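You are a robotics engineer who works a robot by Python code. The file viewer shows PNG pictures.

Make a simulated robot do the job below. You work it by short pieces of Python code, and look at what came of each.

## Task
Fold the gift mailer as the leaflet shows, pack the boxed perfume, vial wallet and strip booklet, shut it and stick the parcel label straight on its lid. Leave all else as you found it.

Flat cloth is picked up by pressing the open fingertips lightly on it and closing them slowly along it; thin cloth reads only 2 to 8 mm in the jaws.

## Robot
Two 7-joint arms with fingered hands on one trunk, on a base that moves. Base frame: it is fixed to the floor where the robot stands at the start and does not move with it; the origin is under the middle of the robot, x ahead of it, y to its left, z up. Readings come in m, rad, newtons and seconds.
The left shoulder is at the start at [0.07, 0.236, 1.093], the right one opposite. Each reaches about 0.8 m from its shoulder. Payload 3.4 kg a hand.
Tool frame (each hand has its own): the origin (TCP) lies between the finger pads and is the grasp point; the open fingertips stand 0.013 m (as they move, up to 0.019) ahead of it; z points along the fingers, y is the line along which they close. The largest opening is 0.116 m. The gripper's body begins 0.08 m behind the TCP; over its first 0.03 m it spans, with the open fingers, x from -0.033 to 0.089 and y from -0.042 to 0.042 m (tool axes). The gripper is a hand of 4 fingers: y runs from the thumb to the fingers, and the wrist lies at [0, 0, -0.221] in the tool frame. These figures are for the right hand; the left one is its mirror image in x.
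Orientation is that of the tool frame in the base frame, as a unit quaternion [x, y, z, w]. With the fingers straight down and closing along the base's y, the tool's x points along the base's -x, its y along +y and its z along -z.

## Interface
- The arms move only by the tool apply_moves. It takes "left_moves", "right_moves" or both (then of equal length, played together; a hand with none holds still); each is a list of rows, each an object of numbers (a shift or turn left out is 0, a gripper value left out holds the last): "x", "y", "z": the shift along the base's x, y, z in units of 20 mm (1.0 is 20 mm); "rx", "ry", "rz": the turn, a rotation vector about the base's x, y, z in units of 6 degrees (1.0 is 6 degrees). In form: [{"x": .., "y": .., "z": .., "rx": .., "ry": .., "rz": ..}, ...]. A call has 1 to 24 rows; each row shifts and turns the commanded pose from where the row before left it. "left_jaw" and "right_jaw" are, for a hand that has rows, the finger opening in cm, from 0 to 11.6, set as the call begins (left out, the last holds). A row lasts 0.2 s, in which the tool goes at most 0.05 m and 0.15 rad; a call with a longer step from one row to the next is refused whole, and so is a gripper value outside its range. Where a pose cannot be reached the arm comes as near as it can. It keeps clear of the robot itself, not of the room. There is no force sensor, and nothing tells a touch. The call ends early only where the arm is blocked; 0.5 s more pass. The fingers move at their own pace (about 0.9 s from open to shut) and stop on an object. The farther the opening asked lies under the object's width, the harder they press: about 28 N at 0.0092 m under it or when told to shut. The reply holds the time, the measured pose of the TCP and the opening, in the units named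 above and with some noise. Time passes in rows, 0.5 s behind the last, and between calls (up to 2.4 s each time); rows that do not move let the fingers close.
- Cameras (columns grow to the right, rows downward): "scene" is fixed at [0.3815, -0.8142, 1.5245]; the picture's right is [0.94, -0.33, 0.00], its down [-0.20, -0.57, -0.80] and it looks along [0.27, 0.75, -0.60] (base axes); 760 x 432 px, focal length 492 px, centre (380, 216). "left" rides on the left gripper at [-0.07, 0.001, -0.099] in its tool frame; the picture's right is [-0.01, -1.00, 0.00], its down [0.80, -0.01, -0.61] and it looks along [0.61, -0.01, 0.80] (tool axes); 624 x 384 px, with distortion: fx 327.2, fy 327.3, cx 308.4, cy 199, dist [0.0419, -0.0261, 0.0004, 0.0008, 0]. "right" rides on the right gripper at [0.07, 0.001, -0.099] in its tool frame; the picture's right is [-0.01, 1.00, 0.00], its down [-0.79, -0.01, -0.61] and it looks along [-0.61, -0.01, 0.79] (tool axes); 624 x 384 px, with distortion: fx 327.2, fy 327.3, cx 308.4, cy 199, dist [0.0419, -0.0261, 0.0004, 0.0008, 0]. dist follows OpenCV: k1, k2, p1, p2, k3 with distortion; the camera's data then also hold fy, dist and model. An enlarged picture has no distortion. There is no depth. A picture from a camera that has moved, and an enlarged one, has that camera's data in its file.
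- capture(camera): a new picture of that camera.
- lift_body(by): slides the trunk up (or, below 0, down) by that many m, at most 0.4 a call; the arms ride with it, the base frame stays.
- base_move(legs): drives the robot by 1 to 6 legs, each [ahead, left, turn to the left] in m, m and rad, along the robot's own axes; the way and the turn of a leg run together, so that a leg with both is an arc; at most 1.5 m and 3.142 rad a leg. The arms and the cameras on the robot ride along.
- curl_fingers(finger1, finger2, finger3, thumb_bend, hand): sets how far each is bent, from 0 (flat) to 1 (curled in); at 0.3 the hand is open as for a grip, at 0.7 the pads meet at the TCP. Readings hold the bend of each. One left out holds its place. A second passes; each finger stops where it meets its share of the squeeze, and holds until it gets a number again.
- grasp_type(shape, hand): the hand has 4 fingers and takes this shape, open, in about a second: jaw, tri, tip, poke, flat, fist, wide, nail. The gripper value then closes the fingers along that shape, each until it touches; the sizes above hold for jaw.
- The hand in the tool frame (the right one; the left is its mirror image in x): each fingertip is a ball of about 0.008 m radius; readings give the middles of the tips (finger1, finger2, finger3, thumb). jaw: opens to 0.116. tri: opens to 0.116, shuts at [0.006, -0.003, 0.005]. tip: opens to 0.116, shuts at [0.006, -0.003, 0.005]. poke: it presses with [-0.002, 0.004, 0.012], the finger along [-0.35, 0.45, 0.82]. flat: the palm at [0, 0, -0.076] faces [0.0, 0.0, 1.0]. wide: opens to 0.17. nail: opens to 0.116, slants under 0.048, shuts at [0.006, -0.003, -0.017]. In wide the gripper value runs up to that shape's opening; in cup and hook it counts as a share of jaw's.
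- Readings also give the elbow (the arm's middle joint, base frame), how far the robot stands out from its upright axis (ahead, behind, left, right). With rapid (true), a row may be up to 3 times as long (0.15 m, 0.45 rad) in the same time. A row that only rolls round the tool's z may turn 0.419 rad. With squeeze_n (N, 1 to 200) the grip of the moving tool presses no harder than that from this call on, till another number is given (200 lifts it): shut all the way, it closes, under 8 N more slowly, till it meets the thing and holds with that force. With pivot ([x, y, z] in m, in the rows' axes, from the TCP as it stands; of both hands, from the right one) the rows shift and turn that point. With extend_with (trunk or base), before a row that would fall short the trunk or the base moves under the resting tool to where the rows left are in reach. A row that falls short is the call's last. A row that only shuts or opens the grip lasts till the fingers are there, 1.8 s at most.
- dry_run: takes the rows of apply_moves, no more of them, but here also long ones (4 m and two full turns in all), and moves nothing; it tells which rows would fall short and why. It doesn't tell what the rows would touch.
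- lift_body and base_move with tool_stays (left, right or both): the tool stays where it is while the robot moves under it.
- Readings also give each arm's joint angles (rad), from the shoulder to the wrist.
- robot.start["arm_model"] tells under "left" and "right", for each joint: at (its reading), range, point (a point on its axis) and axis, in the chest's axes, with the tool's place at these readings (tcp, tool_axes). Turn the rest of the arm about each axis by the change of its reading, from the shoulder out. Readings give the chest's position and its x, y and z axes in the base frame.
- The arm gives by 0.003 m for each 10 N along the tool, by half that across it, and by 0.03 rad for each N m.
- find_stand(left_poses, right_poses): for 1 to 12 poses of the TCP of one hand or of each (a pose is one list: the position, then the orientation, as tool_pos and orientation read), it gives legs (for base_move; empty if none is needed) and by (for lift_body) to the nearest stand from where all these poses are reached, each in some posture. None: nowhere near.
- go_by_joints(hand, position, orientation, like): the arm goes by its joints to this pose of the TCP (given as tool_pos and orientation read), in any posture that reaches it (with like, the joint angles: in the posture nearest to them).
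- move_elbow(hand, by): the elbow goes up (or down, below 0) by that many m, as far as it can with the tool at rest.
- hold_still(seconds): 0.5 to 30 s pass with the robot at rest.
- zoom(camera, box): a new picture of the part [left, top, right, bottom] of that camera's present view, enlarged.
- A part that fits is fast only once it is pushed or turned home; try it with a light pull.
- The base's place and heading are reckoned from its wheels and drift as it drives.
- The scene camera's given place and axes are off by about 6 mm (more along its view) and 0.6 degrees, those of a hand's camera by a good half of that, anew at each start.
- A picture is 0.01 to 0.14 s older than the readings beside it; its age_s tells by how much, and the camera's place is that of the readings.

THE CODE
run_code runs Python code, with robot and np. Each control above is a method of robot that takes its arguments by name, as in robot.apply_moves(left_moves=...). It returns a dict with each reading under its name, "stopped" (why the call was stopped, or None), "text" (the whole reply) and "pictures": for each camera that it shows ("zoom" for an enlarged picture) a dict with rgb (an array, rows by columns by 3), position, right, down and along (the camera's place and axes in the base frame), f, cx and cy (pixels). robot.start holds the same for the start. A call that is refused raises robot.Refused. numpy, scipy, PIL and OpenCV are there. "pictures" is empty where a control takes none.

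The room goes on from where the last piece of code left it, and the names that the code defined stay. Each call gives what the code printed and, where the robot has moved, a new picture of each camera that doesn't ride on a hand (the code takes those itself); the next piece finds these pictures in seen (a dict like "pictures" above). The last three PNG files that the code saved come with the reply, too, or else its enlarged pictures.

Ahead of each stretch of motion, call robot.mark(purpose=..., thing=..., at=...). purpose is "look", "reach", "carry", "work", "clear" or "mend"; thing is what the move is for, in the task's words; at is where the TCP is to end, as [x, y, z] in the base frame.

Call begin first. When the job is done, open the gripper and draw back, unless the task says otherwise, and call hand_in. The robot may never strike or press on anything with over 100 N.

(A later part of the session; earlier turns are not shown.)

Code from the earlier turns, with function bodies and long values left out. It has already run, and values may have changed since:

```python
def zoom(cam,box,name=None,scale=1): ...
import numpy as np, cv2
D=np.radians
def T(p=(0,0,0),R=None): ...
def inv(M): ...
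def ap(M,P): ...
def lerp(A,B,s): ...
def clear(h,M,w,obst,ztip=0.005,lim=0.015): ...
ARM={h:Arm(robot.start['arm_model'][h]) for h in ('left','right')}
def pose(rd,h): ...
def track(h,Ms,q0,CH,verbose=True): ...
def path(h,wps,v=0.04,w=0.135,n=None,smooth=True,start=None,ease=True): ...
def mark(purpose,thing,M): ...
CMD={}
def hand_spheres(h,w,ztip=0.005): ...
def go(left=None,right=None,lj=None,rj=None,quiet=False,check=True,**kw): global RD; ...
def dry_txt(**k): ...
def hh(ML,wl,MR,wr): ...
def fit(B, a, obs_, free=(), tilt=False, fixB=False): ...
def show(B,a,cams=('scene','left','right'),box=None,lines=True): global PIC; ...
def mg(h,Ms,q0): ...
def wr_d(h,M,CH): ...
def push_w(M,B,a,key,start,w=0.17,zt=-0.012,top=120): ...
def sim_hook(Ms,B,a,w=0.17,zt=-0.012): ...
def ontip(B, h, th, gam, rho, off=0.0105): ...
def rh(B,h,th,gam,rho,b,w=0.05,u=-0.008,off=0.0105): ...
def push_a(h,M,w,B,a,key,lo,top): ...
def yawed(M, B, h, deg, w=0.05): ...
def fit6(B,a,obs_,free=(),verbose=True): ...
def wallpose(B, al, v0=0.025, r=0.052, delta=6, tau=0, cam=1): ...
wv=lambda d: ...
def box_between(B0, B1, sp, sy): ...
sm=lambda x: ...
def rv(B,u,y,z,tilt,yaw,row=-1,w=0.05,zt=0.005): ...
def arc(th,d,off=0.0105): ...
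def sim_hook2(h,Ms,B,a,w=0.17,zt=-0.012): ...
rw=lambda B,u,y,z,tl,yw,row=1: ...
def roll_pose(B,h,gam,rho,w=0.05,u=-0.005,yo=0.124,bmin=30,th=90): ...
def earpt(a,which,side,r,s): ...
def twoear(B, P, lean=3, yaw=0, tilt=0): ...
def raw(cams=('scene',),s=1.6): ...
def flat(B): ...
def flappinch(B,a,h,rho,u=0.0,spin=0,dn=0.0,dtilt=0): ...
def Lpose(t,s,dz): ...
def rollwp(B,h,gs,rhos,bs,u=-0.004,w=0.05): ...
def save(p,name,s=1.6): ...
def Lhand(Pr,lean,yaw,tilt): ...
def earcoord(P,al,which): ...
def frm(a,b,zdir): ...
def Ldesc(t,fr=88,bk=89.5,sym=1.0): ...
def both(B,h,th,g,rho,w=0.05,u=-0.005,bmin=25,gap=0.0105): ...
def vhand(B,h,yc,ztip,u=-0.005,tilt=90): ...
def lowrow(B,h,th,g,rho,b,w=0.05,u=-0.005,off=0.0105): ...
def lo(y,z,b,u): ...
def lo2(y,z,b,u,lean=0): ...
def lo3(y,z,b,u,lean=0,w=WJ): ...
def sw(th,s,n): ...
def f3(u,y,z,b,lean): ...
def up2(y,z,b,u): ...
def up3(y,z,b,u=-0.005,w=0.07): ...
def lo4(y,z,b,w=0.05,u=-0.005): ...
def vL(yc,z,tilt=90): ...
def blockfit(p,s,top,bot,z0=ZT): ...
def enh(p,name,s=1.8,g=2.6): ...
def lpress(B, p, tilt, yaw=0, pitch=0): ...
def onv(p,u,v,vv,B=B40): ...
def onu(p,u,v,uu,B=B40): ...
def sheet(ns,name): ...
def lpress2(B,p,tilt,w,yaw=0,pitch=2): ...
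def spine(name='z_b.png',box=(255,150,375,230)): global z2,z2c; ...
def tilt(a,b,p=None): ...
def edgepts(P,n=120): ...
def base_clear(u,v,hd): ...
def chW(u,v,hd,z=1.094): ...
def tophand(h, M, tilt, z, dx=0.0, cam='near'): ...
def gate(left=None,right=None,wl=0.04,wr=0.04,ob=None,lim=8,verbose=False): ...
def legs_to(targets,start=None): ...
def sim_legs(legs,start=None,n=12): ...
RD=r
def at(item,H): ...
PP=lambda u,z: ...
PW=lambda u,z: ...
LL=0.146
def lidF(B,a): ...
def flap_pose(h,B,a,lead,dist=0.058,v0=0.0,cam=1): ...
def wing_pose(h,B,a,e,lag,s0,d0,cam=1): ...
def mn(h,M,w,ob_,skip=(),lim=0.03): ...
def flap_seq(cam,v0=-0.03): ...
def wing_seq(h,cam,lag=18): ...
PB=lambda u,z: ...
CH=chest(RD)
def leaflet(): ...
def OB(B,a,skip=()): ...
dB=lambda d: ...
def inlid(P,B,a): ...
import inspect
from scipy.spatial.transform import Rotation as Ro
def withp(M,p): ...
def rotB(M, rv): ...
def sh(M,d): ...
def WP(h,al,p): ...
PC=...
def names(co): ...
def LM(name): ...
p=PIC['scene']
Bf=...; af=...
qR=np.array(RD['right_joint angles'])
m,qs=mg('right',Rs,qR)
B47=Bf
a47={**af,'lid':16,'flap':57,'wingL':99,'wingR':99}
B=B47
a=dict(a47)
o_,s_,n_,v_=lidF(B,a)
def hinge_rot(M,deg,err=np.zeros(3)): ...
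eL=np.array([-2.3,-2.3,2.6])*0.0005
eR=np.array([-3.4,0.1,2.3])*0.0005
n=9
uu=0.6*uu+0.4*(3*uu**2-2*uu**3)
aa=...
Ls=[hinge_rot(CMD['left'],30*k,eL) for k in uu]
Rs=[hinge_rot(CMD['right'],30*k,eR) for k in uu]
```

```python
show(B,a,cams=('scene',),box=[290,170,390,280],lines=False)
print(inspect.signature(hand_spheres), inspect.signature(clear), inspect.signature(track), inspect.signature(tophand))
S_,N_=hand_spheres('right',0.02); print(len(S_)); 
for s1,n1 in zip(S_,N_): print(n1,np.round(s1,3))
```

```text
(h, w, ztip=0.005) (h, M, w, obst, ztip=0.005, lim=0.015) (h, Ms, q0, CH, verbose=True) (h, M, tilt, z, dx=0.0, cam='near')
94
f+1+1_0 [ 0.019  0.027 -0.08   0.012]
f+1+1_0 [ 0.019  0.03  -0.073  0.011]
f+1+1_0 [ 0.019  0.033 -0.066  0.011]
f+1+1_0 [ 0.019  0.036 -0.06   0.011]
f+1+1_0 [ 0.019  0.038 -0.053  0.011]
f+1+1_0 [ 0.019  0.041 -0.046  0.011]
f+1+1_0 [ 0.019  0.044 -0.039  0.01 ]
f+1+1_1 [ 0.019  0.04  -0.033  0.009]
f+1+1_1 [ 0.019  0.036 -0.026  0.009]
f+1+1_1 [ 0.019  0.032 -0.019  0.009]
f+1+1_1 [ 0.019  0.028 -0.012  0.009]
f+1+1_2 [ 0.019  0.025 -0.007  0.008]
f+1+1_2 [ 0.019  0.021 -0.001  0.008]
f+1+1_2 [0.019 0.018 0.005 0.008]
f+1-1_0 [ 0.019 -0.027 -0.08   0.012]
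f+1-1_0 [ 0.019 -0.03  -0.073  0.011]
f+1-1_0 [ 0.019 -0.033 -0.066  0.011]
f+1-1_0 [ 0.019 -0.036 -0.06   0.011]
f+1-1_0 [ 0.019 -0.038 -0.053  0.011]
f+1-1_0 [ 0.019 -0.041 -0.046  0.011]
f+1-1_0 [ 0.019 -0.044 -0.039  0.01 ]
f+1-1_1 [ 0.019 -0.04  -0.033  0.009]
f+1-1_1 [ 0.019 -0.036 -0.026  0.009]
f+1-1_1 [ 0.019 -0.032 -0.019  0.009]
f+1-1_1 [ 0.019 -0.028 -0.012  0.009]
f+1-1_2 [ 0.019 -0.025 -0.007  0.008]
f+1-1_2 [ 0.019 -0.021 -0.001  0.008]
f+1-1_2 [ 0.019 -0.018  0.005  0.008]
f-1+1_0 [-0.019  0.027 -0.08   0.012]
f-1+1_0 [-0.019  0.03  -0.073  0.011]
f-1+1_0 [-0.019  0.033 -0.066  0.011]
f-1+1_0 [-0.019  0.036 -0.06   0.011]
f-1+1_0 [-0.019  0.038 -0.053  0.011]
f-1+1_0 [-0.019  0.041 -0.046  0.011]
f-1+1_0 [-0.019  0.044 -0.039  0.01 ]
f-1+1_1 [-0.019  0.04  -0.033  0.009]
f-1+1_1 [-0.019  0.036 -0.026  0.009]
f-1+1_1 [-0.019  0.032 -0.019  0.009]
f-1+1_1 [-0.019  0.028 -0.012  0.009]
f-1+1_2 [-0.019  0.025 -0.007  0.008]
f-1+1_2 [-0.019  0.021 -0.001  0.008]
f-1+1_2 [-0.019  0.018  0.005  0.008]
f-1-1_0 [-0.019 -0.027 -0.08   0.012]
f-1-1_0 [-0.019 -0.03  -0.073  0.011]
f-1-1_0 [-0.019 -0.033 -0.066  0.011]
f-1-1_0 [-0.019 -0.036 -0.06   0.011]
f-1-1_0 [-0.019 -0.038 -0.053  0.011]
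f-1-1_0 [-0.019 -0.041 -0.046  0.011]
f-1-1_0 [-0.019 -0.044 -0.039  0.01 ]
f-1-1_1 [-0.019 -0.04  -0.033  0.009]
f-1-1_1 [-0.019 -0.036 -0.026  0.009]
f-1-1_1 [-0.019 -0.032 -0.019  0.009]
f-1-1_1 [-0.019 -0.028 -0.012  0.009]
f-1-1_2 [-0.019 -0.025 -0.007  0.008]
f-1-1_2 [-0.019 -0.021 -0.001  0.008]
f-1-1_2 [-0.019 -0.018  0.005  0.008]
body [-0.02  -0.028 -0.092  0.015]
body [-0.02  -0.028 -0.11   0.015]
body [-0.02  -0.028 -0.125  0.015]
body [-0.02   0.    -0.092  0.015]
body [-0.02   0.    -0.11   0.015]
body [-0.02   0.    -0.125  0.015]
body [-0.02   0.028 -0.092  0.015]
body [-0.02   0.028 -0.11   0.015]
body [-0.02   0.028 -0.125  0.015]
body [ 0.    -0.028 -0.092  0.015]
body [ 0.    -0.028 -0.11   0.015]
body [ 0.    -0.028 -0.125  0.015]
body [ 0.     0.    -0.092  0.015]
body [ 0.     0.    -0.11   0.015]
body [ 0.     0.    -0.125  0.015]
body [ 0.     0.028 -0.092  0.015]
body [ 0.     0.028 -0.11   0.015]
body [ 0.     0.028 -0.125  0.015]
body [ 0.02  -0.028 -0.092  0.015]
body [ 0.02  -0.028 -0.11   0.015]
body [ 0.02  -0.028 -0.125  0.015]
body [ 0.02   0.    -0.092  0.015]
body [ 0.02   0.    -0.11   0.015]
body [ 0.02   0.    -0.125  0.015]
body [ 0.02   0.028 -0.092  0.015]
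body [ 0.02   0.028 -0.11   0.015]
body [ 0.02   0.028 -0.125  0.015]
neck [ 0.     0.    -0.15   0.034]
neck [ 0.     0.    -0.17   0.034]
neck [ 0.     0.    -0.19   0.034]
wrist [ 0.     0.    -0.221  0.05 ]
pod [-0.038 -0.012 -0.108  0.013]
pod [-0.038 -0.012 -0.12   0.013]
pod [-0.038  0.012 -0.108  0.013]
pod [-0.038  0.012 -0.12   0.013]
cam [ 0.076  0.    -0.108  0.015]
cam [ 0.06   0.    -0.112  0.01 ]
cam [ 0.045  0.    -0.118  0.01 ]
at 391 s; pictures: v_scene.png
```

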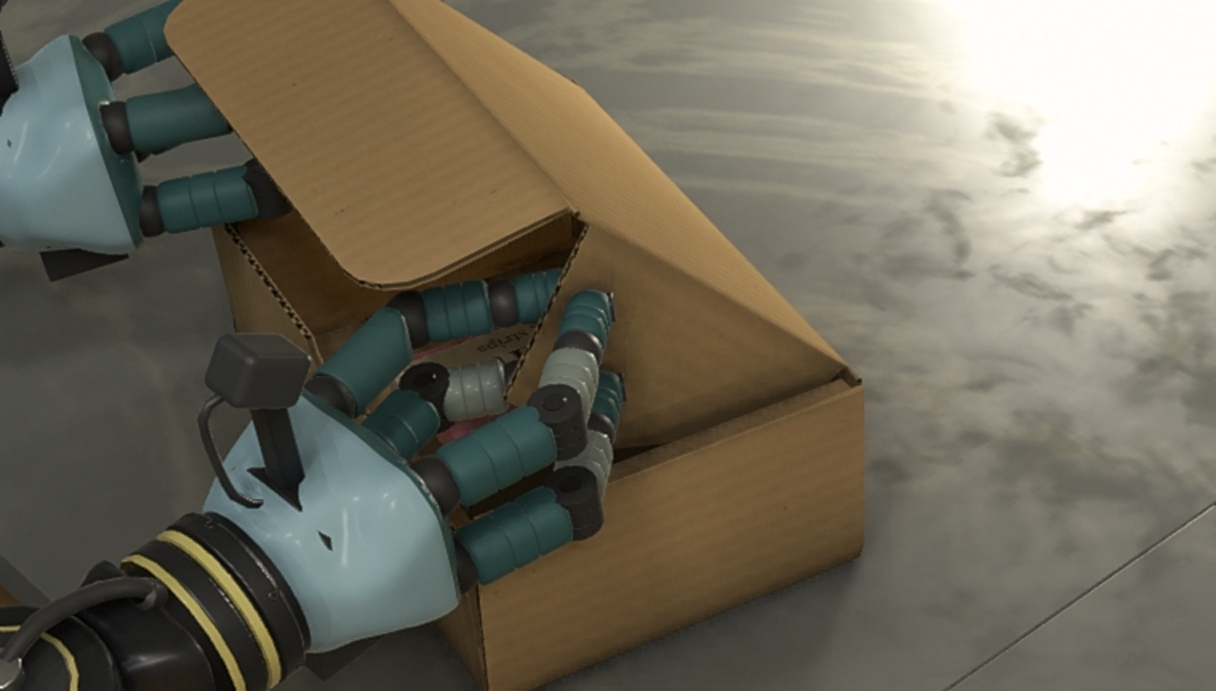

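```python
a.update(lid=45.5,flap=56.5)
OO=np.array([0.0768,0.0798]); TH=0.0011; RB=0.008
def geo(p,th):
    P_=D(p+1.5*0); s=np.array([-np.sin(P_),np.cos(P_)]); no=np.array([np.cos(P_),np.sin(P_)])
    Q=D(p+th); f_=np.array([-np.sin(Q),np.cos(Q)]); nf=np.array([np.cos(Q),np.sin(Q)])
    return s,no,f_,nf,OO+LL*s
o_,s_,n_,v_=lidF(B,a); print('true lid angle',np.degrees(np.arctan2(-(B[:3,:3].T@s_)[0],(B[:3,:3].T@s_)[2])))
def cup(Bx,pt,which,pitch,L,v0):
    # right hand, camera to the left; pt=(u,z) of the lower ('C') or upper ('A') ball centre
    ph=D(pitch); z=np.array([np.cos(ph),0,-np.sin(ph)]); x=np.array([0,1.,0]); y=np.cross(z,x)
    mid=np.array([pt[0],v0,pt[1]])+(y*L/2 if which=='C' else -y*L/2)
    return Bx@T(mid-0.0042*z,np.stack([x,y,z],1))
print(np.cross([np.cos(1.2),0,-np.sin(1.2)],[0,1,0]))
sh_=ap(inv(B),ap(CH,[0.07-0.0,-0.236,0]))
print('chest',np.round(ap(inv(B),CH[:3,3]),3))
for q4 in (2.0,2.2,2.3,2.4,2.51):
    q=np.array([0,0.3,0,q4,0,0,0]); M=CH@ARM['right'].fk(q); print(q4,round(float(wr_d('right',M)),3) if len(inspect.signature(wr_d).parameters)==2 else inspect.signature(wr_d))
print(np.round(inv(B)@CMD['right'],3))
```

```text
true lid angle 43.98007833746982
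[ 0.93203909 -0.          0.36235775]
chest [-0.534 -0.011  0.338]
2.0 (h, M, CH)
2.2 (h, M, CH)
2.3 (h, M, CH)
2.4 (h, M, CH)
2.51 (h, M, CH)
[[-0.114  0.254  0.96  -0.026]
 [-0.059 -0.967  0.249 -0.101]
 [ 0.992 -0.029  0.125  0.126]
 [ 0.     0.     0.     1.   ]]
at 391 s; pictures: none, as the robot has not moved
```

```python
for q4 in (2.0,2.2,2.3,2.4,2.51):
    q=np.array([0,0.3,0,q4,0,0,0]); M=CH@ARM['right'].fk(q); print(q4,np.round(wr_d('right',M,CH),3))
Lj=0.064; wj=Lj-0.016
s2,no2,f2,nf2,H2=geo(44,56.5)
C0=H2+0.050*f2+(TH+RB)*nf2; print('C0',C0,'H',H2)
HOV=cup(B,C0+0.012*nf2,'C',72,Lj,-0.012)
R0=CMD['right'].copy()
print(np.round(inv(B)@HOV,3), 'rot',np.round(np.degrees(B[:3,:3].T@Ro.from_matrix(HOV[:3,:3]@R0[:3,:3].T).as_rotvec())))
def ori(yaw,pitch,roll):
    # tool z: yaw left of +u, pitched down; roll 0 = camera up, 90 = camera to the left
    z=np.array([np.cos(D(yaw))*np.cos(D(pitch)),np.sin(D(yaw))*np.cos(D(pitch)),-np.sin(D(pitch))])
    lf=np.array([-np.sin(D(yaw)),np.cos(D(yaw)),0]); up=np.cross(z,lf)
    x=up*np.cos(D(roll))+lf*np.sin(D(roll)); return np.stack([x,np.cross(z,x),z],1)
def PB(p3,yaw,pitch,roll): return B@T(p3,ori(yaw,pitch,roll))
print(np.round(ori(14.5,-7.2,-2),3))
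def chk(h,P,w,aa,other,wo,q0,lim=0.02,skip=()):
    m,qs=mg(h,P,q0)
    for i,M in enumerate(P):
        print(i,np.round(ap(inv(B),M[:3,3]),3),m[i],np.round(qs[i],2),round(float(wr_d(h,M,CH)),3),(hh(other,wo,M,w) if h=='right' else hh(M,w,other,wo))[0],mn(h,M,w,OB(B,aa),skip=skip,lim=lim))
wps=[PB([-0.072,-0.113,0.125],16,-3,0),PB([-0.095,-0.150,0.150],28,18,8),PB([-0.092,-0.145,0.205],30,42,35),PB([-0.062,-0.075,0.232],15,62,70),HOV]
P=path('right',wps,v=0.03,w=0.135)
chk('right',P,wj,a,CMD['left'],0.0,np.array(RD['right_joint angles']))
print(len(P),dry_txt(right=P[:24]))
```

```text
2.0 0.361
2.2 0.314
2.3 0.29
2.4 0.264
2.51 0.236
C0 [-0.07544121  0.18465945] H [-0.02462012  0.18482361]
[[-0.     0.951  0.309 -0.048]
 [ 1.    -0.    -0.    -0.012]
 [ 0.     0.309 -0.951  0.21 ]
 [ 0.     0.     0.     1.   ]] rot [-88.  49.  42.]
[[-0.113  0.254  0.961]
 [-0.065 -0.966  0.248]
 [ 0.992 -0.035  0.125]]
0 [-0.043 -0.104  0.125] j4:0.35 [-0.42  0.03 -0.28  2.16 -0.33 -0.07  1.82] 0.324 118 [('front', 17), ('flap', 20), ('wingR', 14)]
1 [-0.072 -0.113  0.125] j4:0.23 [-0.53  0.08 -0.27  2.28 -0.12 -0.12  1.62] 0.295 133 [('front', 20), ('flap', 18)]
2 [-0.084 -0.129  0.129] j4:0.10 [-0.55  0.23 -0.22  2.41  0.02 -0.31  1.59] 0.262 153 [('flap', 17)]
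3 [-0.091 -0.141  0.137] j4:0.00 [-0.53  0.37 -0.14  2.51  0.2  -0.5   1.54] 0.236 165 [('flap', 19)]
4 [-0.095 -0.149  0.146] j4:0.00! [-0.48  0.46 -0.05  2.51  0.39 -0.7   1.47] 0.22 174 []
5 [-0.095 -0.15   0.157] j4:0.00! [-0.38  0.53 -0.    2.51  0.54 -0.88  1.42] 0.213 175 []
6 [-0.095 -0.149  0.169] j4:0.00! [-0.25  0.63 -0.01  2.51  0.62 -1.05  1.43] 0.21 176 []
7 [-0.094 -0.148  0.181] j4:0.00! [-0.07  0.81 -0.06  2.51  0.7  -1.15  1.51] 0.211 177 []
8 [-0.093 -0.147  0.193] j4:0.00! [ 0.19  1.02 -0.22  2.51  0.8  -1.2   1.61] 0.216 178 []
9 [-0.092 -0.145  0.203] j4:0.00! [ 0.57  1.14 -0.49  2.51  0.94 -1.24  1.65] 0.225 180 []
10 [-0.089 -0.14   0.212] j4:0.03 [ 0.98  1.14 -0.82  2.49  1.05 -1.32  1.63] 0.242 178 []
11 [-0.082 -0.127  0.221] j4:0.12 [ 1.36  1.07 -1.15  2.4   1.15 -1.37  1.61] 0.265 169 []
12 [-0.073 -0.108  0.228] j4:0.23 [ 1.65  0.93 -1.39  2.28  1.25 -1.4   1.58] 0.295 155 []
13 [-0.064 -0.083  0.232] j4:0.38 [ 1.82  0.76 -1.53  2.13  1.36 -1.42  1.53] 0.33 136 []
14 [-0.058 -0.056  0.228] j4:0.55 [ 1.89  0.59 -1.61  1.97  1.47 -1.45  1.47] 0.369 112 []
15 [-0.052 -0.028  0.217] j6:0.54 [ 1.9   0.43 -1.65  1.81  1.53 -1.47  1.42] 0.403 85 []
16 [-0.048 -0.012  0.21 ] j6:0.52 [ 1.89  0.34 -1.66  1.71  1.56 -1.49  1.38] 0.424 69 [('flap', 16)]
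17 right hand would fall short: row 5, 6, 7, 8, 9, 10, 11, 12 (row 5: joint 4 at its end (1 is at the shoulder); short by 0.013 m and 0.122 rad; another posture of the arm reaches the last pose; with extend_with the robot looks for a
at 391 s; pictures: scene
```

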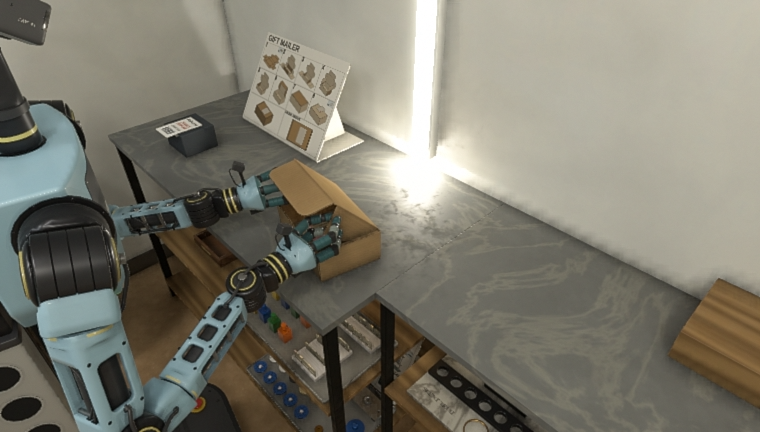

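```python
wps=[PB([-0.070,-0.115,0.125],22,-5,-1),PB([-0.072,-0.152,0.138],42,8,2),PB([-0.058,-0.158,0.192],52,32,12),PB([-0.050,-0.100,0.232],42,58,38),HOV]
P=path('right',wps,v=0.03,w=0.135)
aR={**a,'wingR':88}
chk('right',P,wj,aR,CMD['left'],0.0,np.array(RD['right_joint angles']),lim=0.025)
print(len(P),dry_txt(right=P[:24]))
```

```text
0 [-0.043 -0.105  0.125] j4:0.36 [-0.41  0.08 -0.28  2.15 -0.25 -0.06  1.81] 0.325 121 [('front', 17), ('flap', 20), ('wingR', 18), ('outR', 25), ('spR', 25)]
1 [-0.07  -0.115  0.125] j4:0.26 [-0.48  0.25 -0.26  2.25  0.11 -0.06  1.58] 0.302 135 [('front', 21), ('flap', 18)]
2 [-0.072 -0.131  0.127] j4:0.22 [-0.45  0.5  -0.2   2.29  0.43 -0.1   1.49] 0.293 154 [('front', 22), ('flap', 19), ('spR', 24), ('inR', 25)]
3 [-0.073 -0.144  0.131] j4:0.21 [-0.42  0.76 -0.16  2.31  0.72 -0.11  1.44] 0.288 169 [('flap', 22)]
4 [-0.072 -0.151  0.137] j4:0.21 [-0.37  1.02 -0.15  2.31  0.96 -0.1   1.41] 0.288 179 [('flap', 24)]
5 [-0.069 -0.154  0.147] j4:0.20 [-0.25  1.25 -0.19  2.31  1.12 -0.12  1.41] 0.287 182 [('flap', 21)]
6 [-0.064 -0.156  0.162] j4:0.20 [ 0.03  1.42 -0.37  2.31  1.35 -0.19  1.33] 0.286 185 [('flap', 20)]
7 [-0.06  -0.157  0.178] j4:0.21 [ 0.21  1.4  -0.39  2.3   1.48 -0.44  1.23] 0.29 189 [('flap', 25)]
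8 [-0.058 -0.158  0.193] j4:0.24 [ 0.34  1.29 -0.36  2.28  1.49 -0.74  1.21] 0.296 193 []
9 [-0.057 -0.152  0.205] j4:0.26 [ 0.57  1.19 -0.46  2.25  1.45 -0.99  1.23] 0.302 191 []
10 [-0.055 -0.139  0.218] j4:0.30 [ 0.88  1.12 -0.68  2.22  1.42 -1.15  1.28] 0.31 182 []
11 [-0.053 -0.122  0.227] j4:0.34 [ 1.21  1.05 -0.96  2.17  1.42 -1.25  1.33] 0.321 170 []
12 [-0.05  -0.104  0.232] j4:0.41 [ 1.49  0.95 -1.22  2.1   1.44 -1.31  1.37] 0.337 155 []
13 [-0.049 -0.083  0.231] j4:0.49 [ 1.69  0.81 -1.41  2.02  1.47 -1.36  1.39] 0.356 137 []
14 [-0.048 -0.057  0.226] j6:0.59 [ 1.8   0.64 -1.53  1.92  1.5  -1.41  1.4 ] 0.38 113 []
15 [-0.048 -0.029  0.217] j6:0.55 [ 1.87  0.45 -1.62  1.79  1.54 -1.46  1.4 ] 0.407 86 [('flap', 21)]
16 [-0.048 -0.012  0.21 ] j6:0.52 [ 1.89  0.34 -1.66  1.71  1.56 -1.49  1.38] 0.424 69 [('flap', 16)]
17 every row is in reach
at 391 s; pictures: scene
```

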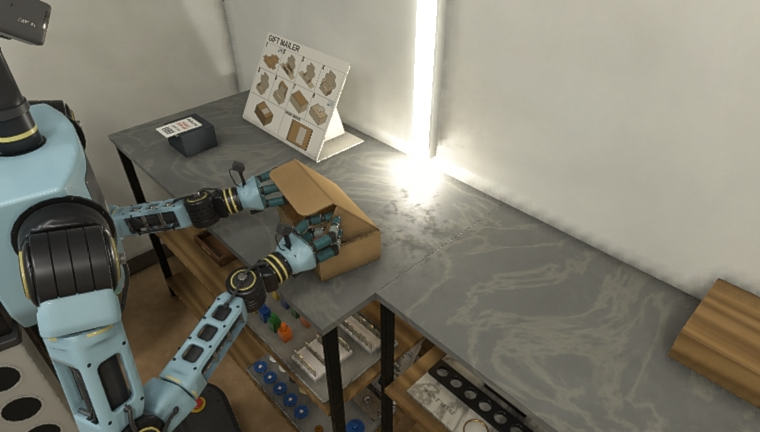

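```python
P=path('right',wps,v=0.02,w=0.115)
P=[lerp(CMD['right'],P[0],0.35)]+P
print(len(P),dry_txt(right=P))
if len(P)<=24 and gate(right=P,wl=0.0,wr=wj):
    mark('reach','tuck flap and lid of the mailer',HOV)
    r=go(right=P,rj=wj)
    print(RD['right_fingertips'],RD['left_fingertips'])
    a['wingR']=88
    show(B,a,cams=('scene','left','right'),box=[290,130,410,290],lines=True)
```

```text
22 every row is in reach
right pos [0.5198 0.0534 0.9686] err mm [-0.5  2.  -2.2] deg [-0.2 -0.  -0.4] w 0.0482 q [ 1.53  0.3  -1.27  1.7   1.25 -1.8   1.34]
t 397.6 stopped None chest z 1.0937
[[0.0183, 0.0316, 0.0054], [-0.0188, 0.0319, 0.0038], [-0.0193, -0.0321, 0.0051], [0.0199, -0.032, 0.0035]] [[-0.019, 0.0073, 0.0046], [0.0193, 0.0082, 0.004], [0.0191, -0.0046, 0.0047], [-0.0178, -0.0069, 0.004]]
at 398 s; pictures: scene, v_scene.png, v_left.png, v_right.png
```

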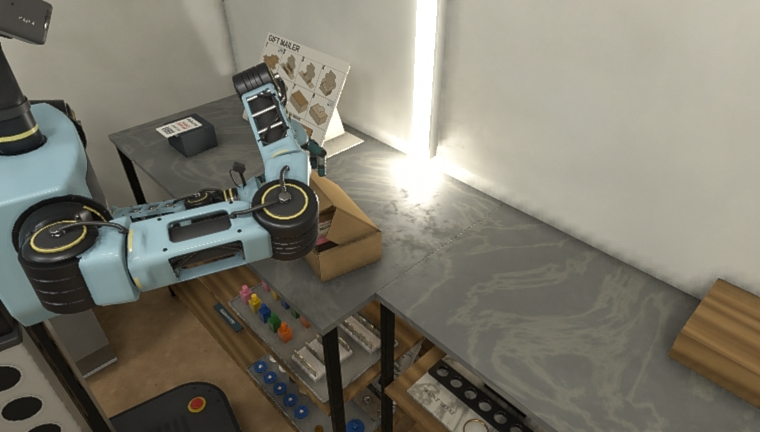

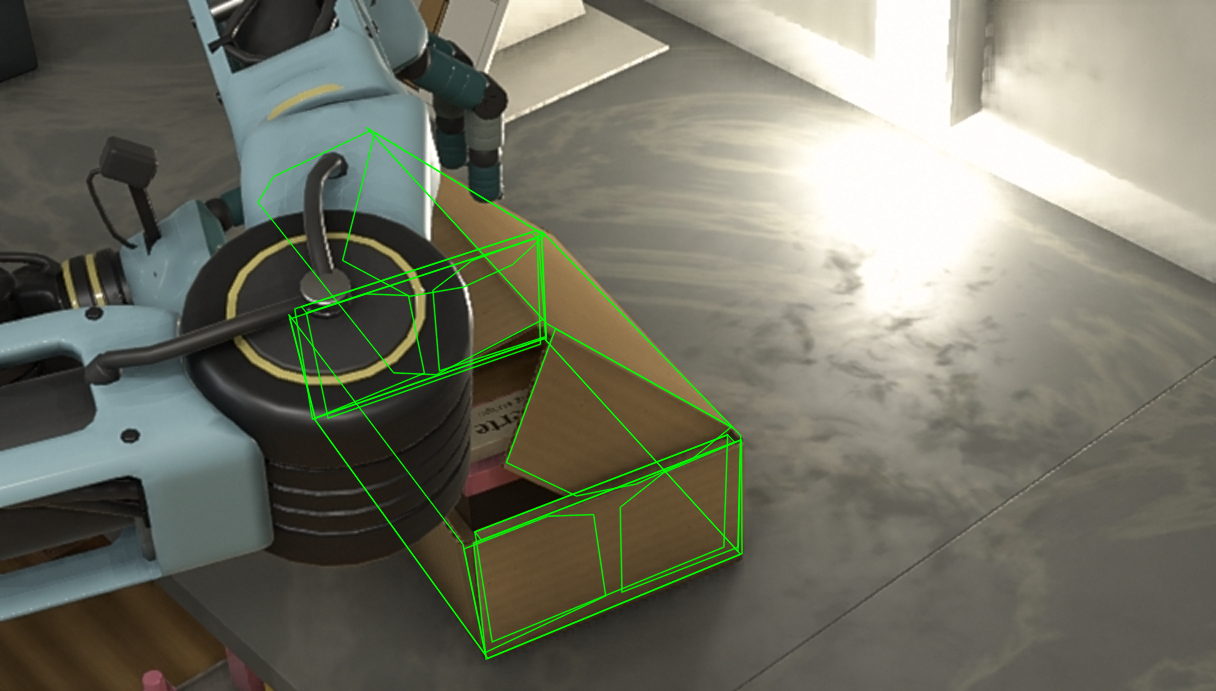

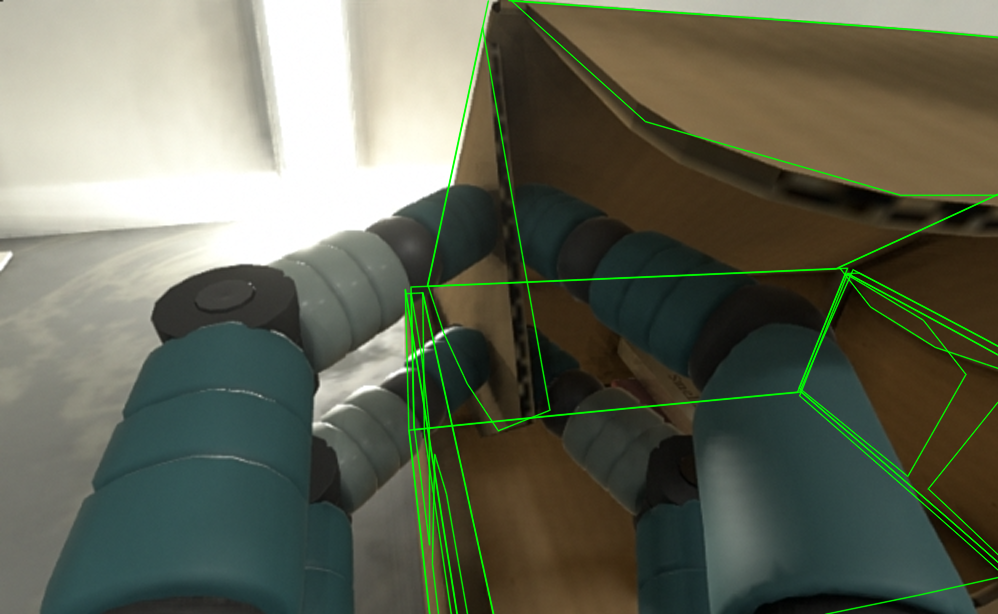

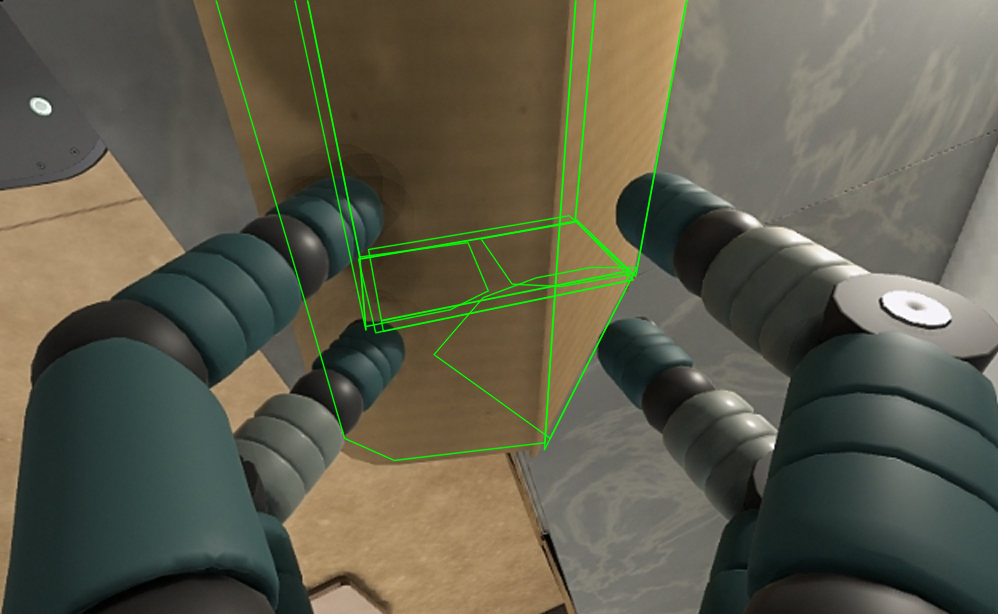

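```python
from scipy.optimize import brentq
offC=B[:3,:3]@np.array([-0.001,0,0.002])
def Cpt(p,th,r):
    s,no,f_,nf,H=geo(p,th); return H+r*f_+(TH+RB)*nf
def Agap(p,th,r,pitch):
    s,no,f_,nf,H=geo(p,th); A=Cpt(p,th,r)+Lj*np.array([np.sin(D(pitch)),np.cos(D(pitch))])
    return (A-OO)@no-TH-RB, LL-(A-OO)@s
def tipuz(p,th):
    s,no,f_,nf,H=geo(p,th); return H+0.0716*f_
keys=[(44,56.5,72),(45,70,72),(47,85,72),(50,97,71),(54,105,None),(58,106,None),(62,106,None),(67,105,None)]
r_=0.050; prev=None; KK=[]
for p_,th_,pi_ in keys:
    pit=pi_ if pi_ else 65
    for it in range(4):
        rr=0.050-RB*D((p_+th_-100.5)-(72-pit))
        if pi_ is None: pit=brentq(lambda x:Agap(p_,th_,rr,x)[0],30,100)
    KK.append((p_,th_,rr,pit))
    print(p_,th_,round(rr,4),round(pit,1),np.round(Cpt(p_,th_,rr),4),np.round(Agap(p_,th_,rr,pit),4),np.round(tipuz(p_,th_),4))
KK=np.array(KK)
def cupK(k): return sh(cup(B,Cpt(*k[:3]),'C',k[3],Lj,-0.012),offC)
RK=[cupK(k) for k in KK]
m,qs=mg('right',RK,np.array(RD['right_joint angles'])); print(m)
for k,M in zip(KK,RK): print(np.round(k[:2]),mn('right',M,wj,OB(B,{**a,'lid':k[0]+1.5,'flap':k[1]}),lim=0.015))
wpl=[PB([-0.070,0.114,0.125],-18,-6,0),PB([-0.078,0.150,0.130],-22,-3,0),PB([-0.088,0.195,0.140],-24,0,0)]
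def PBL(p3,yaw,pitch,roll):
    R_=ori(yaw,pitch,roll)@np.diag([-1,-1,1.]); return B@T(p3,R_)
print(np.round(inv(B)@CMD['left'],3))
wpl=[PBL([-0.070,0.114,0.125],-18,-6,0),PBL([-0.078,0.150,0.130],-22,-3,0),PBL([-0.088,0.195,0.140],-24,0,0)]
PLx=path('left',wpl,v=0.022,w=0.1); PLx=[lerp(CMD['left'],PLx[0],0.35)]+PLx
chk('left',PLx,0.036,{**a,'wingL':88},RK[0],wj,np.array(RD['left_joint angles']),lim=0.025)
print(dry_txt(left=PLx), dry_txt(right=path('right',RK,v=0.01)))
```

```text
44 56.5 0.05 72 [-0.0754  0.1847] [ 0.0118 -0.0071] [-0.095   0.1718]
45 70 0.048 72 [-0.0738  0.171 ] [0.006  0.0041] [-0.0913  0.1528]
47 85 0.0456 72 [-0.07    0.1556] [0.0022 0.018 ] [-0.0832  0.1315]
50 97 0.0436 71 [-0.0664  0.142 ] [0.0013 0.0292] [-0.074   0.1136]
54 105 0.0419 71.8 [-0.0648  0.1298] [0.     0.0395] [-0.067   0.0988]
58 106 0.0417 68.2 [-0.0672  0.1196] [0.     0.0405] [-0.0668  0.0883]
62 106 0.0417 64.2 [-0.0697  0.1095] [-0.      0.0405] [-0.067   0.0783]
67 105 0.0418 58.8 [-0.0724  0.0967] [-0.      0.0395] [-0.0676  0.0659]
['j6:0.52', 'j6:0.54', 'j6:0.55', 'j6:0.56', 'j6:0.56', 'j6:0.57', 'j6:0.57', 'j6:0.54']
[44. 56.] [('flap', 6)]
[45. 70.] [('lid', 9), ('flap', 6)]
[47. 85.] [('lid', 5), ('flap', 6)]
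[50. 97.] [('lid', 4), ('flap', 5)]
[ 54. 105.] [('lid', 3), ('flap', 4)]
[ 58. 106.] [('lid', 3), ('flap', 4)]
[ 62. 106.] [('lid', 4), ('flap', 4)]
[ 67. 105.] [('lid', 4), ('flap', 4)]
[[ 0.117  0.221  0.968 -0.028]
 [-0.075  0.974 -0.213  0.102]
 [-0.99  -0.048  0.13   0.124]
 [ 0.     0.     0.     1.   ]]
0 [-0.032  0.103  0.124] j4:0.42 [-0.35  0.02 -0.28  2.09 -0.27 -0.04  1.81] 0.34 57 [('front', 14), ('flap', 21), ('wingL', 11), ('outL', 20), ('spL', 20), ('inL', 24)]
1 [-0.04   0.104  0.124] j4:0.40 [-0.38  0.05 -0.28  2.12 -0.02 -0.04  1.56] 0.334 61 [('front', 15), ('flap', 20), ('wingL', 12), ('outL', 21), ('spL', 21), ('inL', 25)]
2 [-0.06   0.11   0.125] j4:0.33 [-0.44  0.14 -0.27  2.19  0.15 -0.04  1.44] 0.318 69 [('front', 17), ('flap', 20), ('wingL', 18), ('outL', 25), ('spL', 25)]
3 [-0.075  0.123  0.126] j4:0.26 [-0.48  0.27 -0.24  2.25  0.31 -0.06  1.39] 0.302 83 [('front', 21), ('flap', 19), ('wingL', 22), ('spL', 23), ('inL', 23)]
4 [-0.077  0.143  0.129] j4:0.23 [-0.49  0.39 -0.17  2.29  0.47 -0.08  1.36] 0.293 101 [('front', 25), ('flap', 23), ('outL', 24)]
5 [-0.081  0.163  0.132] j4:0.20 [-0.52  0.49 -0.1   2.32  0.62 -0.09  1.32] 0.285 120 []
6 [-0.085  0.183  0.137] j4:0.17 [-0.57  0.59 -0.02  2.34  0.76 -0.09  1.29] 0.279 138 []
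7 [-0.088  0.195  0.14 ] j4:0.16 [-0.6   0.64  0.03  2.36  0.86 -0.08  1.25] 0.275 149 []
every row is in reach every row is in reach
at 398 s; pictures: scene
```

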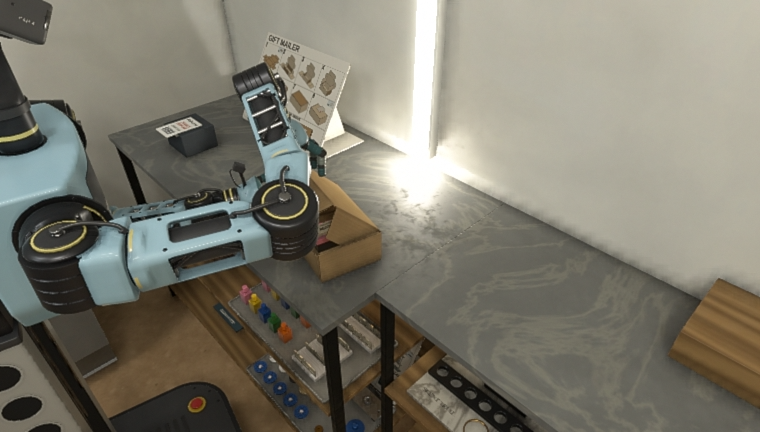

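```python
T0=sh(RK[0],np.array([0,0,-0.001]))
mark('reach','tuck flap of the mailer',T0)
r=go(right=[lerp(CMD['right'],T0,0.6),T0])
fK=PC(np.r_[0,np.cumsum(np.linalg.norm(np.diff(np.array([M[:3,3] for M in RK[:6]]),axis=0),axis=1))],KK[:6]); Lk=fK.x[-1]
n=10; uu=np.arange(1,n+1)/n; uu=0.6*uu+0.4*(3*uu**2-2*uu**3)
Rr=[T0]*5+[cupK(fK(k*Lk)) for k in uu]
Ll=PLx+[PLx[-1]]*(len(Rr)-len(PLx))
if gate(left=Ll,right=Rr,wl=0.036,wr=wj):
    mark('work','tuck flap of the mailer',Rr[-1])
    r=go(left=Ll,right=Rr,lj=0.036)
    print(RD['right_fingertips'])
    a.update(lid=59.5,flap=106,wingL=88)
    show(B,a,cams=('scene','left','right'),box=[290,150,410,290],lines=True)
```

```text
right pos [0.522  0.052  0.9592] err mm [ 0.6  0.4 -0.8] deg [-0.2 -0.2 -0.4] w 0.0482 q [ 1.52  0.32 -1.28  1.72  1.23 -1.79  1.34]
t 398.6 stopped None chest z 1.0937
left pos [0.44   0.2447 0.901 ] err mm [ 0.9 -1.2  0.5] deg [-0.1 -0.1  0.2] w 0.036 q [-0.6   0.77 -0.02  2.37 -0.68 -0.1   2.85]
right pos [0.5274 0.0527 0.8978] err mm [-1.1 -0.4 -0.1] deg [-0.3  0.3 -0.2] w 0.048 q [ 1.41  0.35 -1.38  1.77  1.07 -1.67  1.38]
t 403.1 stopped None chest z 1.0939
[[0.0187, 0.0316, 0.004], [-0.0195, 0.0304, 0.004], [-0.0183, -0.0312, 0.0032], [0.018, -0.0322, 0.0036]]
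at 403 s; pictures: scene, v_scene.png, v_left.png, v_right.png
```

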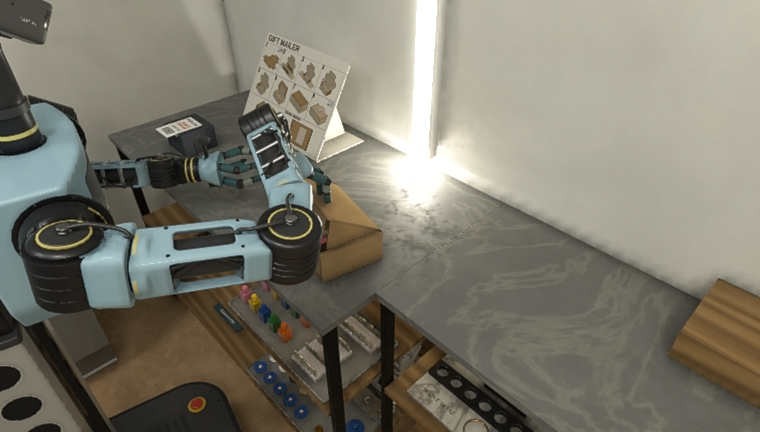

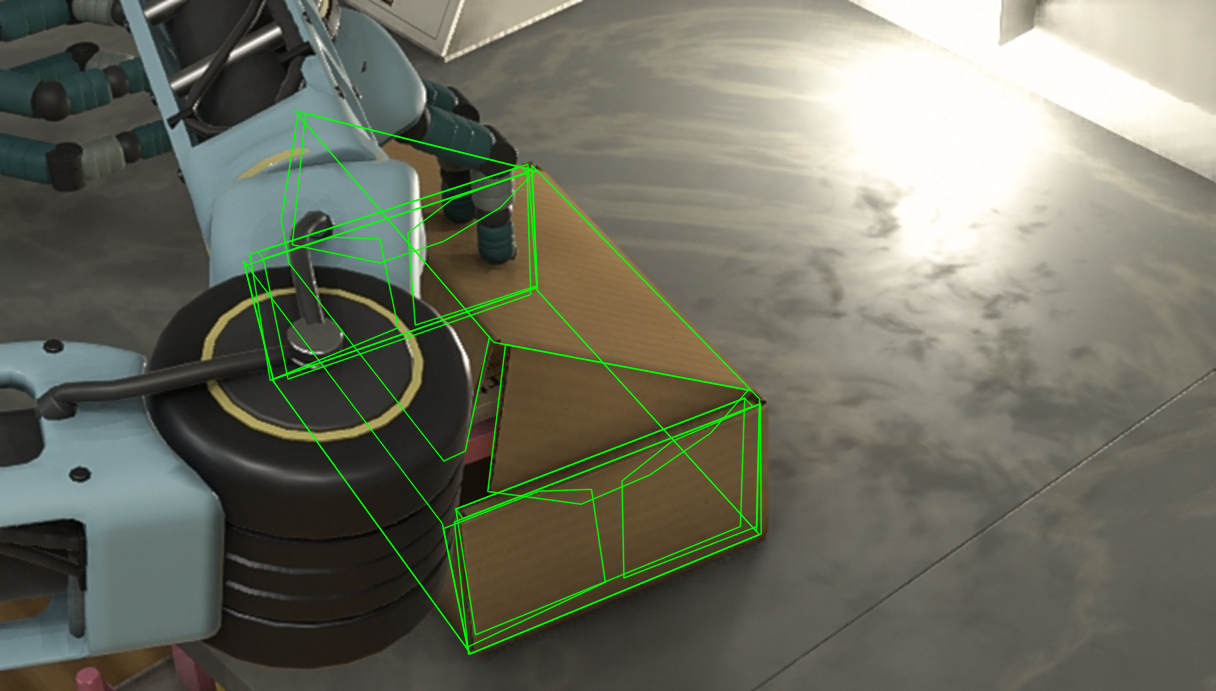

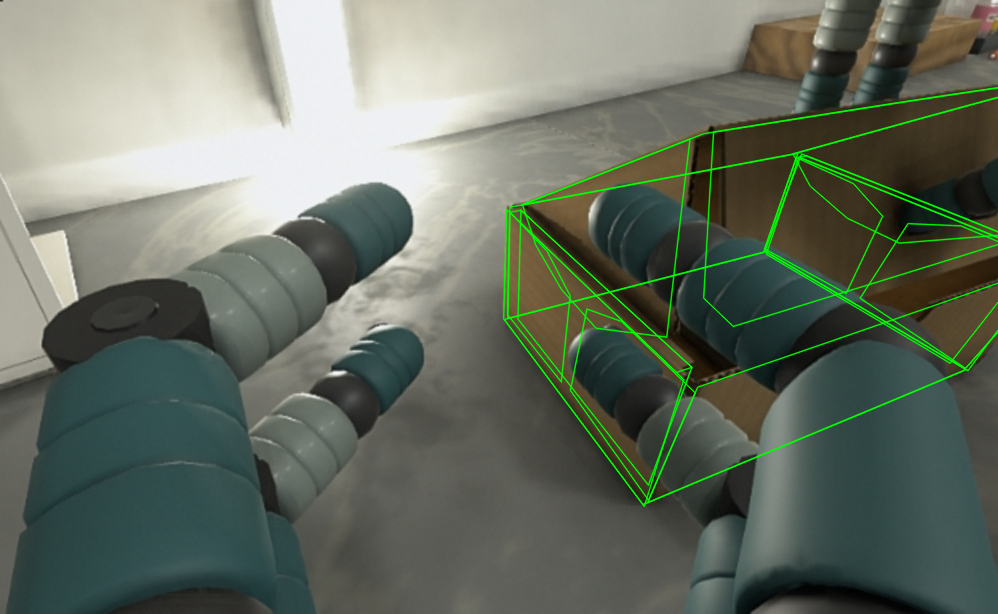

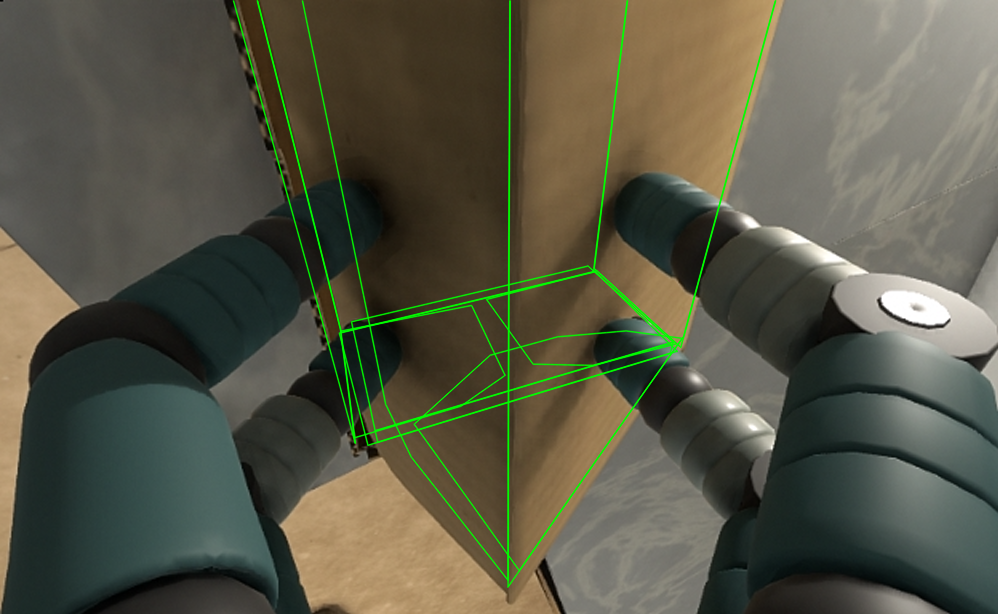

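```python
zr=zoom('right',[90,0,330,330]); zl=zoom('left',[400,50,624,260])
enh(zr,'zr.png'); enh(zl,'zl.png')
show(B,a,cams=('scene',),box=[300,190,395,285],lines=False)
print(zr['rgb'].shape,zl['rgb'].shape)
```

```text
(382, 624, 3) (382, 624, 3)
at 403 s; pictures: zr.png, zl.png, v_scene.png
```

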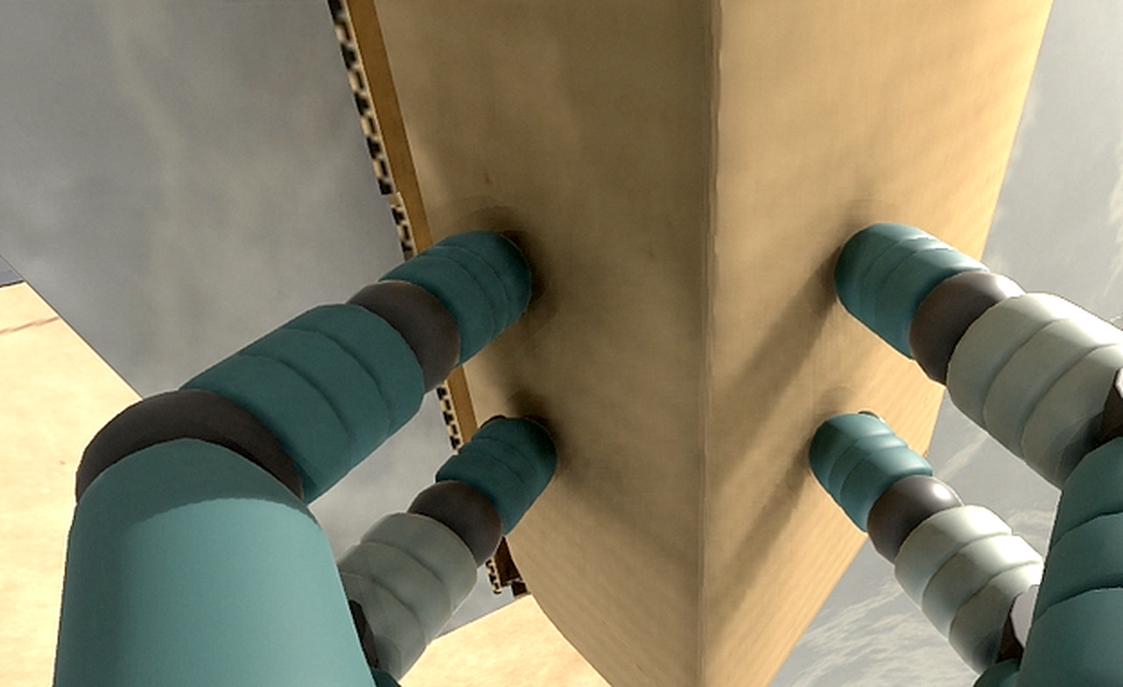

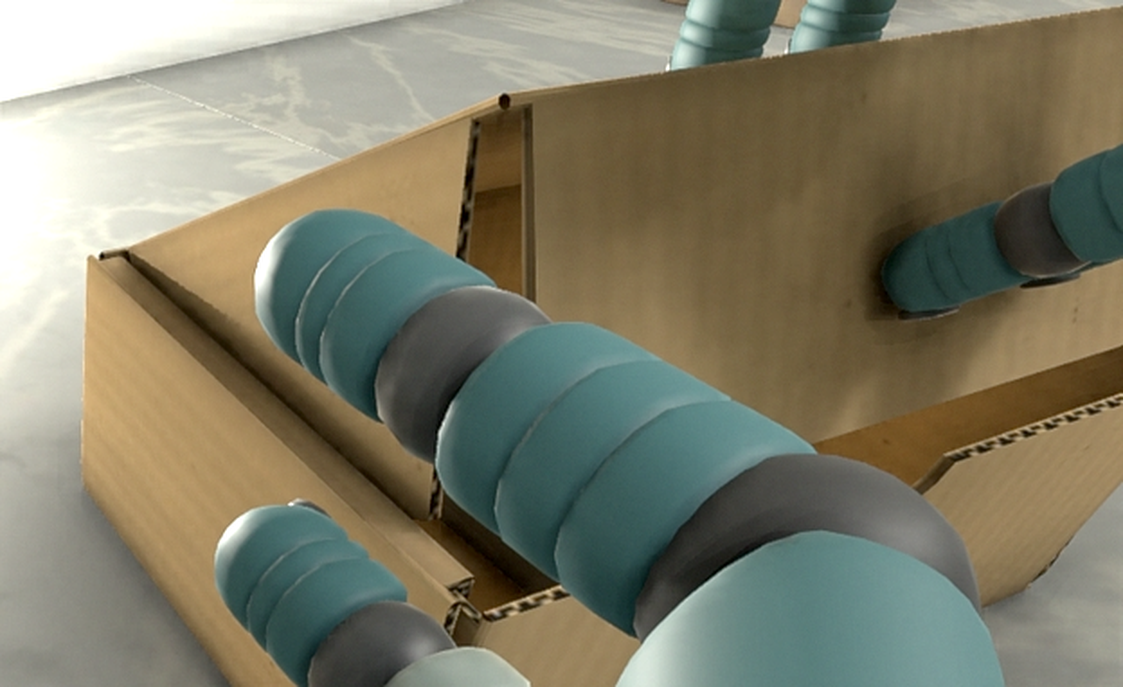

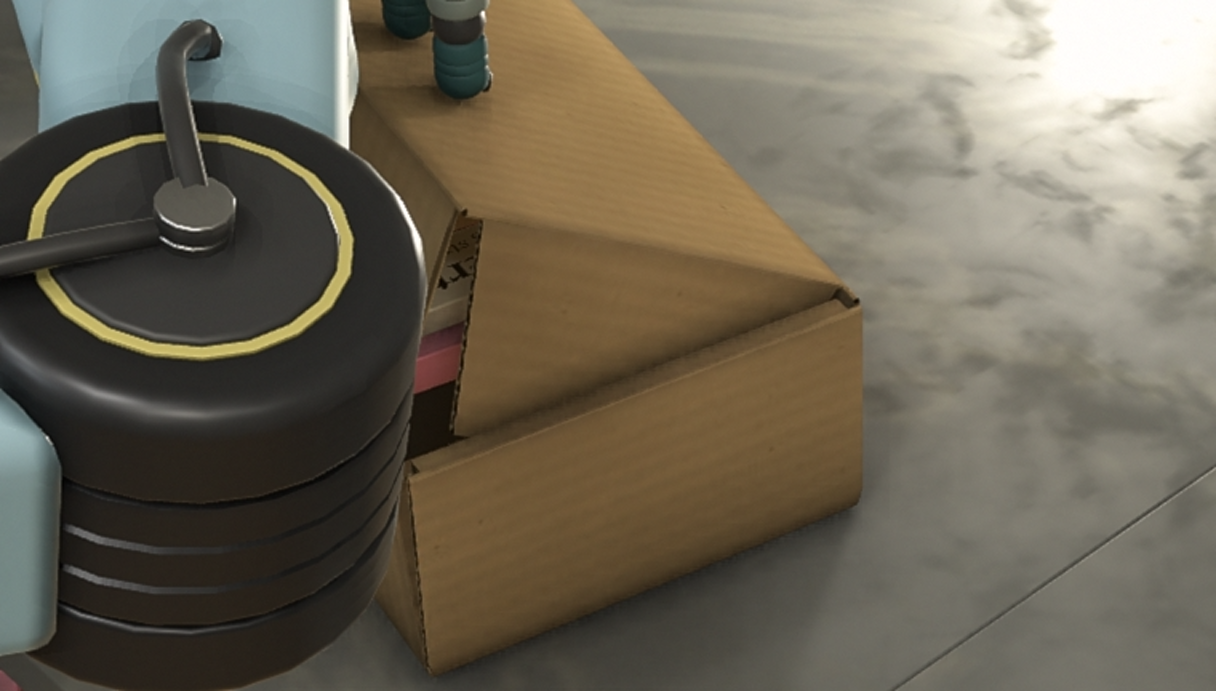

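```python
def rayB(p,u_,v_,s=1.8):
    d=np.array(p['along'])+np.array(p['right'])*(u_/s-p['cx'])/p['f']+np.array(p['down'])*(v_/s-p['cy'])/p['f']
    return ap(inv(B),np.array(p['position'],float)),B[:3,:3].T@d
print(zr.keys())
def edge(oa,ob_):
    A_=[];b_=[]
    for p,pts in (oa,ob_):
        for q in pts:
            c,d=rayB(p,*q); nn=np.array([d[2],-d[0]]); nn/=np.linalg.norm(nn); A_.append(nn); b_.append(nn@c[[0,2]])
    A_=np.array(A_); b_=np.array(b_); x=np.linalg.lstsq(A_,b_,rcond=None)[0]
    return np.round(x,4),np.round((A_@x-b_)*1000,1)
print('cams',rayB(zr,0,0)[0],rayB(zl,0,0)[0])
print('flap tip',edge((zr,[(375,0),(429,235)]),(zl,[(812,445),(1123,347)])))
print('wall inner',edge((zr,[(346,0),(398,188)]),(zl,[(950,453),(1123,394)])))
print('wall outer',edge((zr,[(328,0),(381,192)]),(zl,[(953,461),(1123,402)])))
print('hinge',edge((zr,[(712,0),(702,686)]),(zl,[(515,97),(1123,12)])), geo(58,106)[4])
Mr=pose(RD,'right'); 
for t_ in RD['right_fingertips']: print(np.round(ap(inv(B)@Mr,np.array(t_)),4))
```

```text
dict_keys(['position', 'right', 'down', 'along', 'f', 'cx', 'cy', 'age_s', 'rgb'])
cams [-0.0747828   0.05779254  0.22730026] [-0.17775857  0.23470043  0.21050026]
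flap tip (array([-0.0729,  0.0822]), array([ 0.3, -0.3,  0.4, -0.4]))
wall inner (array([-0.0772,  0.07  ]), array([-0.2,  0.2,  0.2, -0.2]))
wall outer (array([-0.0804,  0.0714]), array([ 0. , -0. ,  0.2, -0.2]))
hinge (array([-0.0414,  0.1528]), array([-0.1,  0.2,  0.9, -0.9])) [-0.04701502  0.15716821]
[-0.0103  0.0065  0.1451]
[-0.0115 -0.0317  0.1448]
[-0.0692 -0.0305  0.123 ]
[-0.0698  0.0058  0.1221]
at 403 s; pictures: none, as the robot has not moved
```

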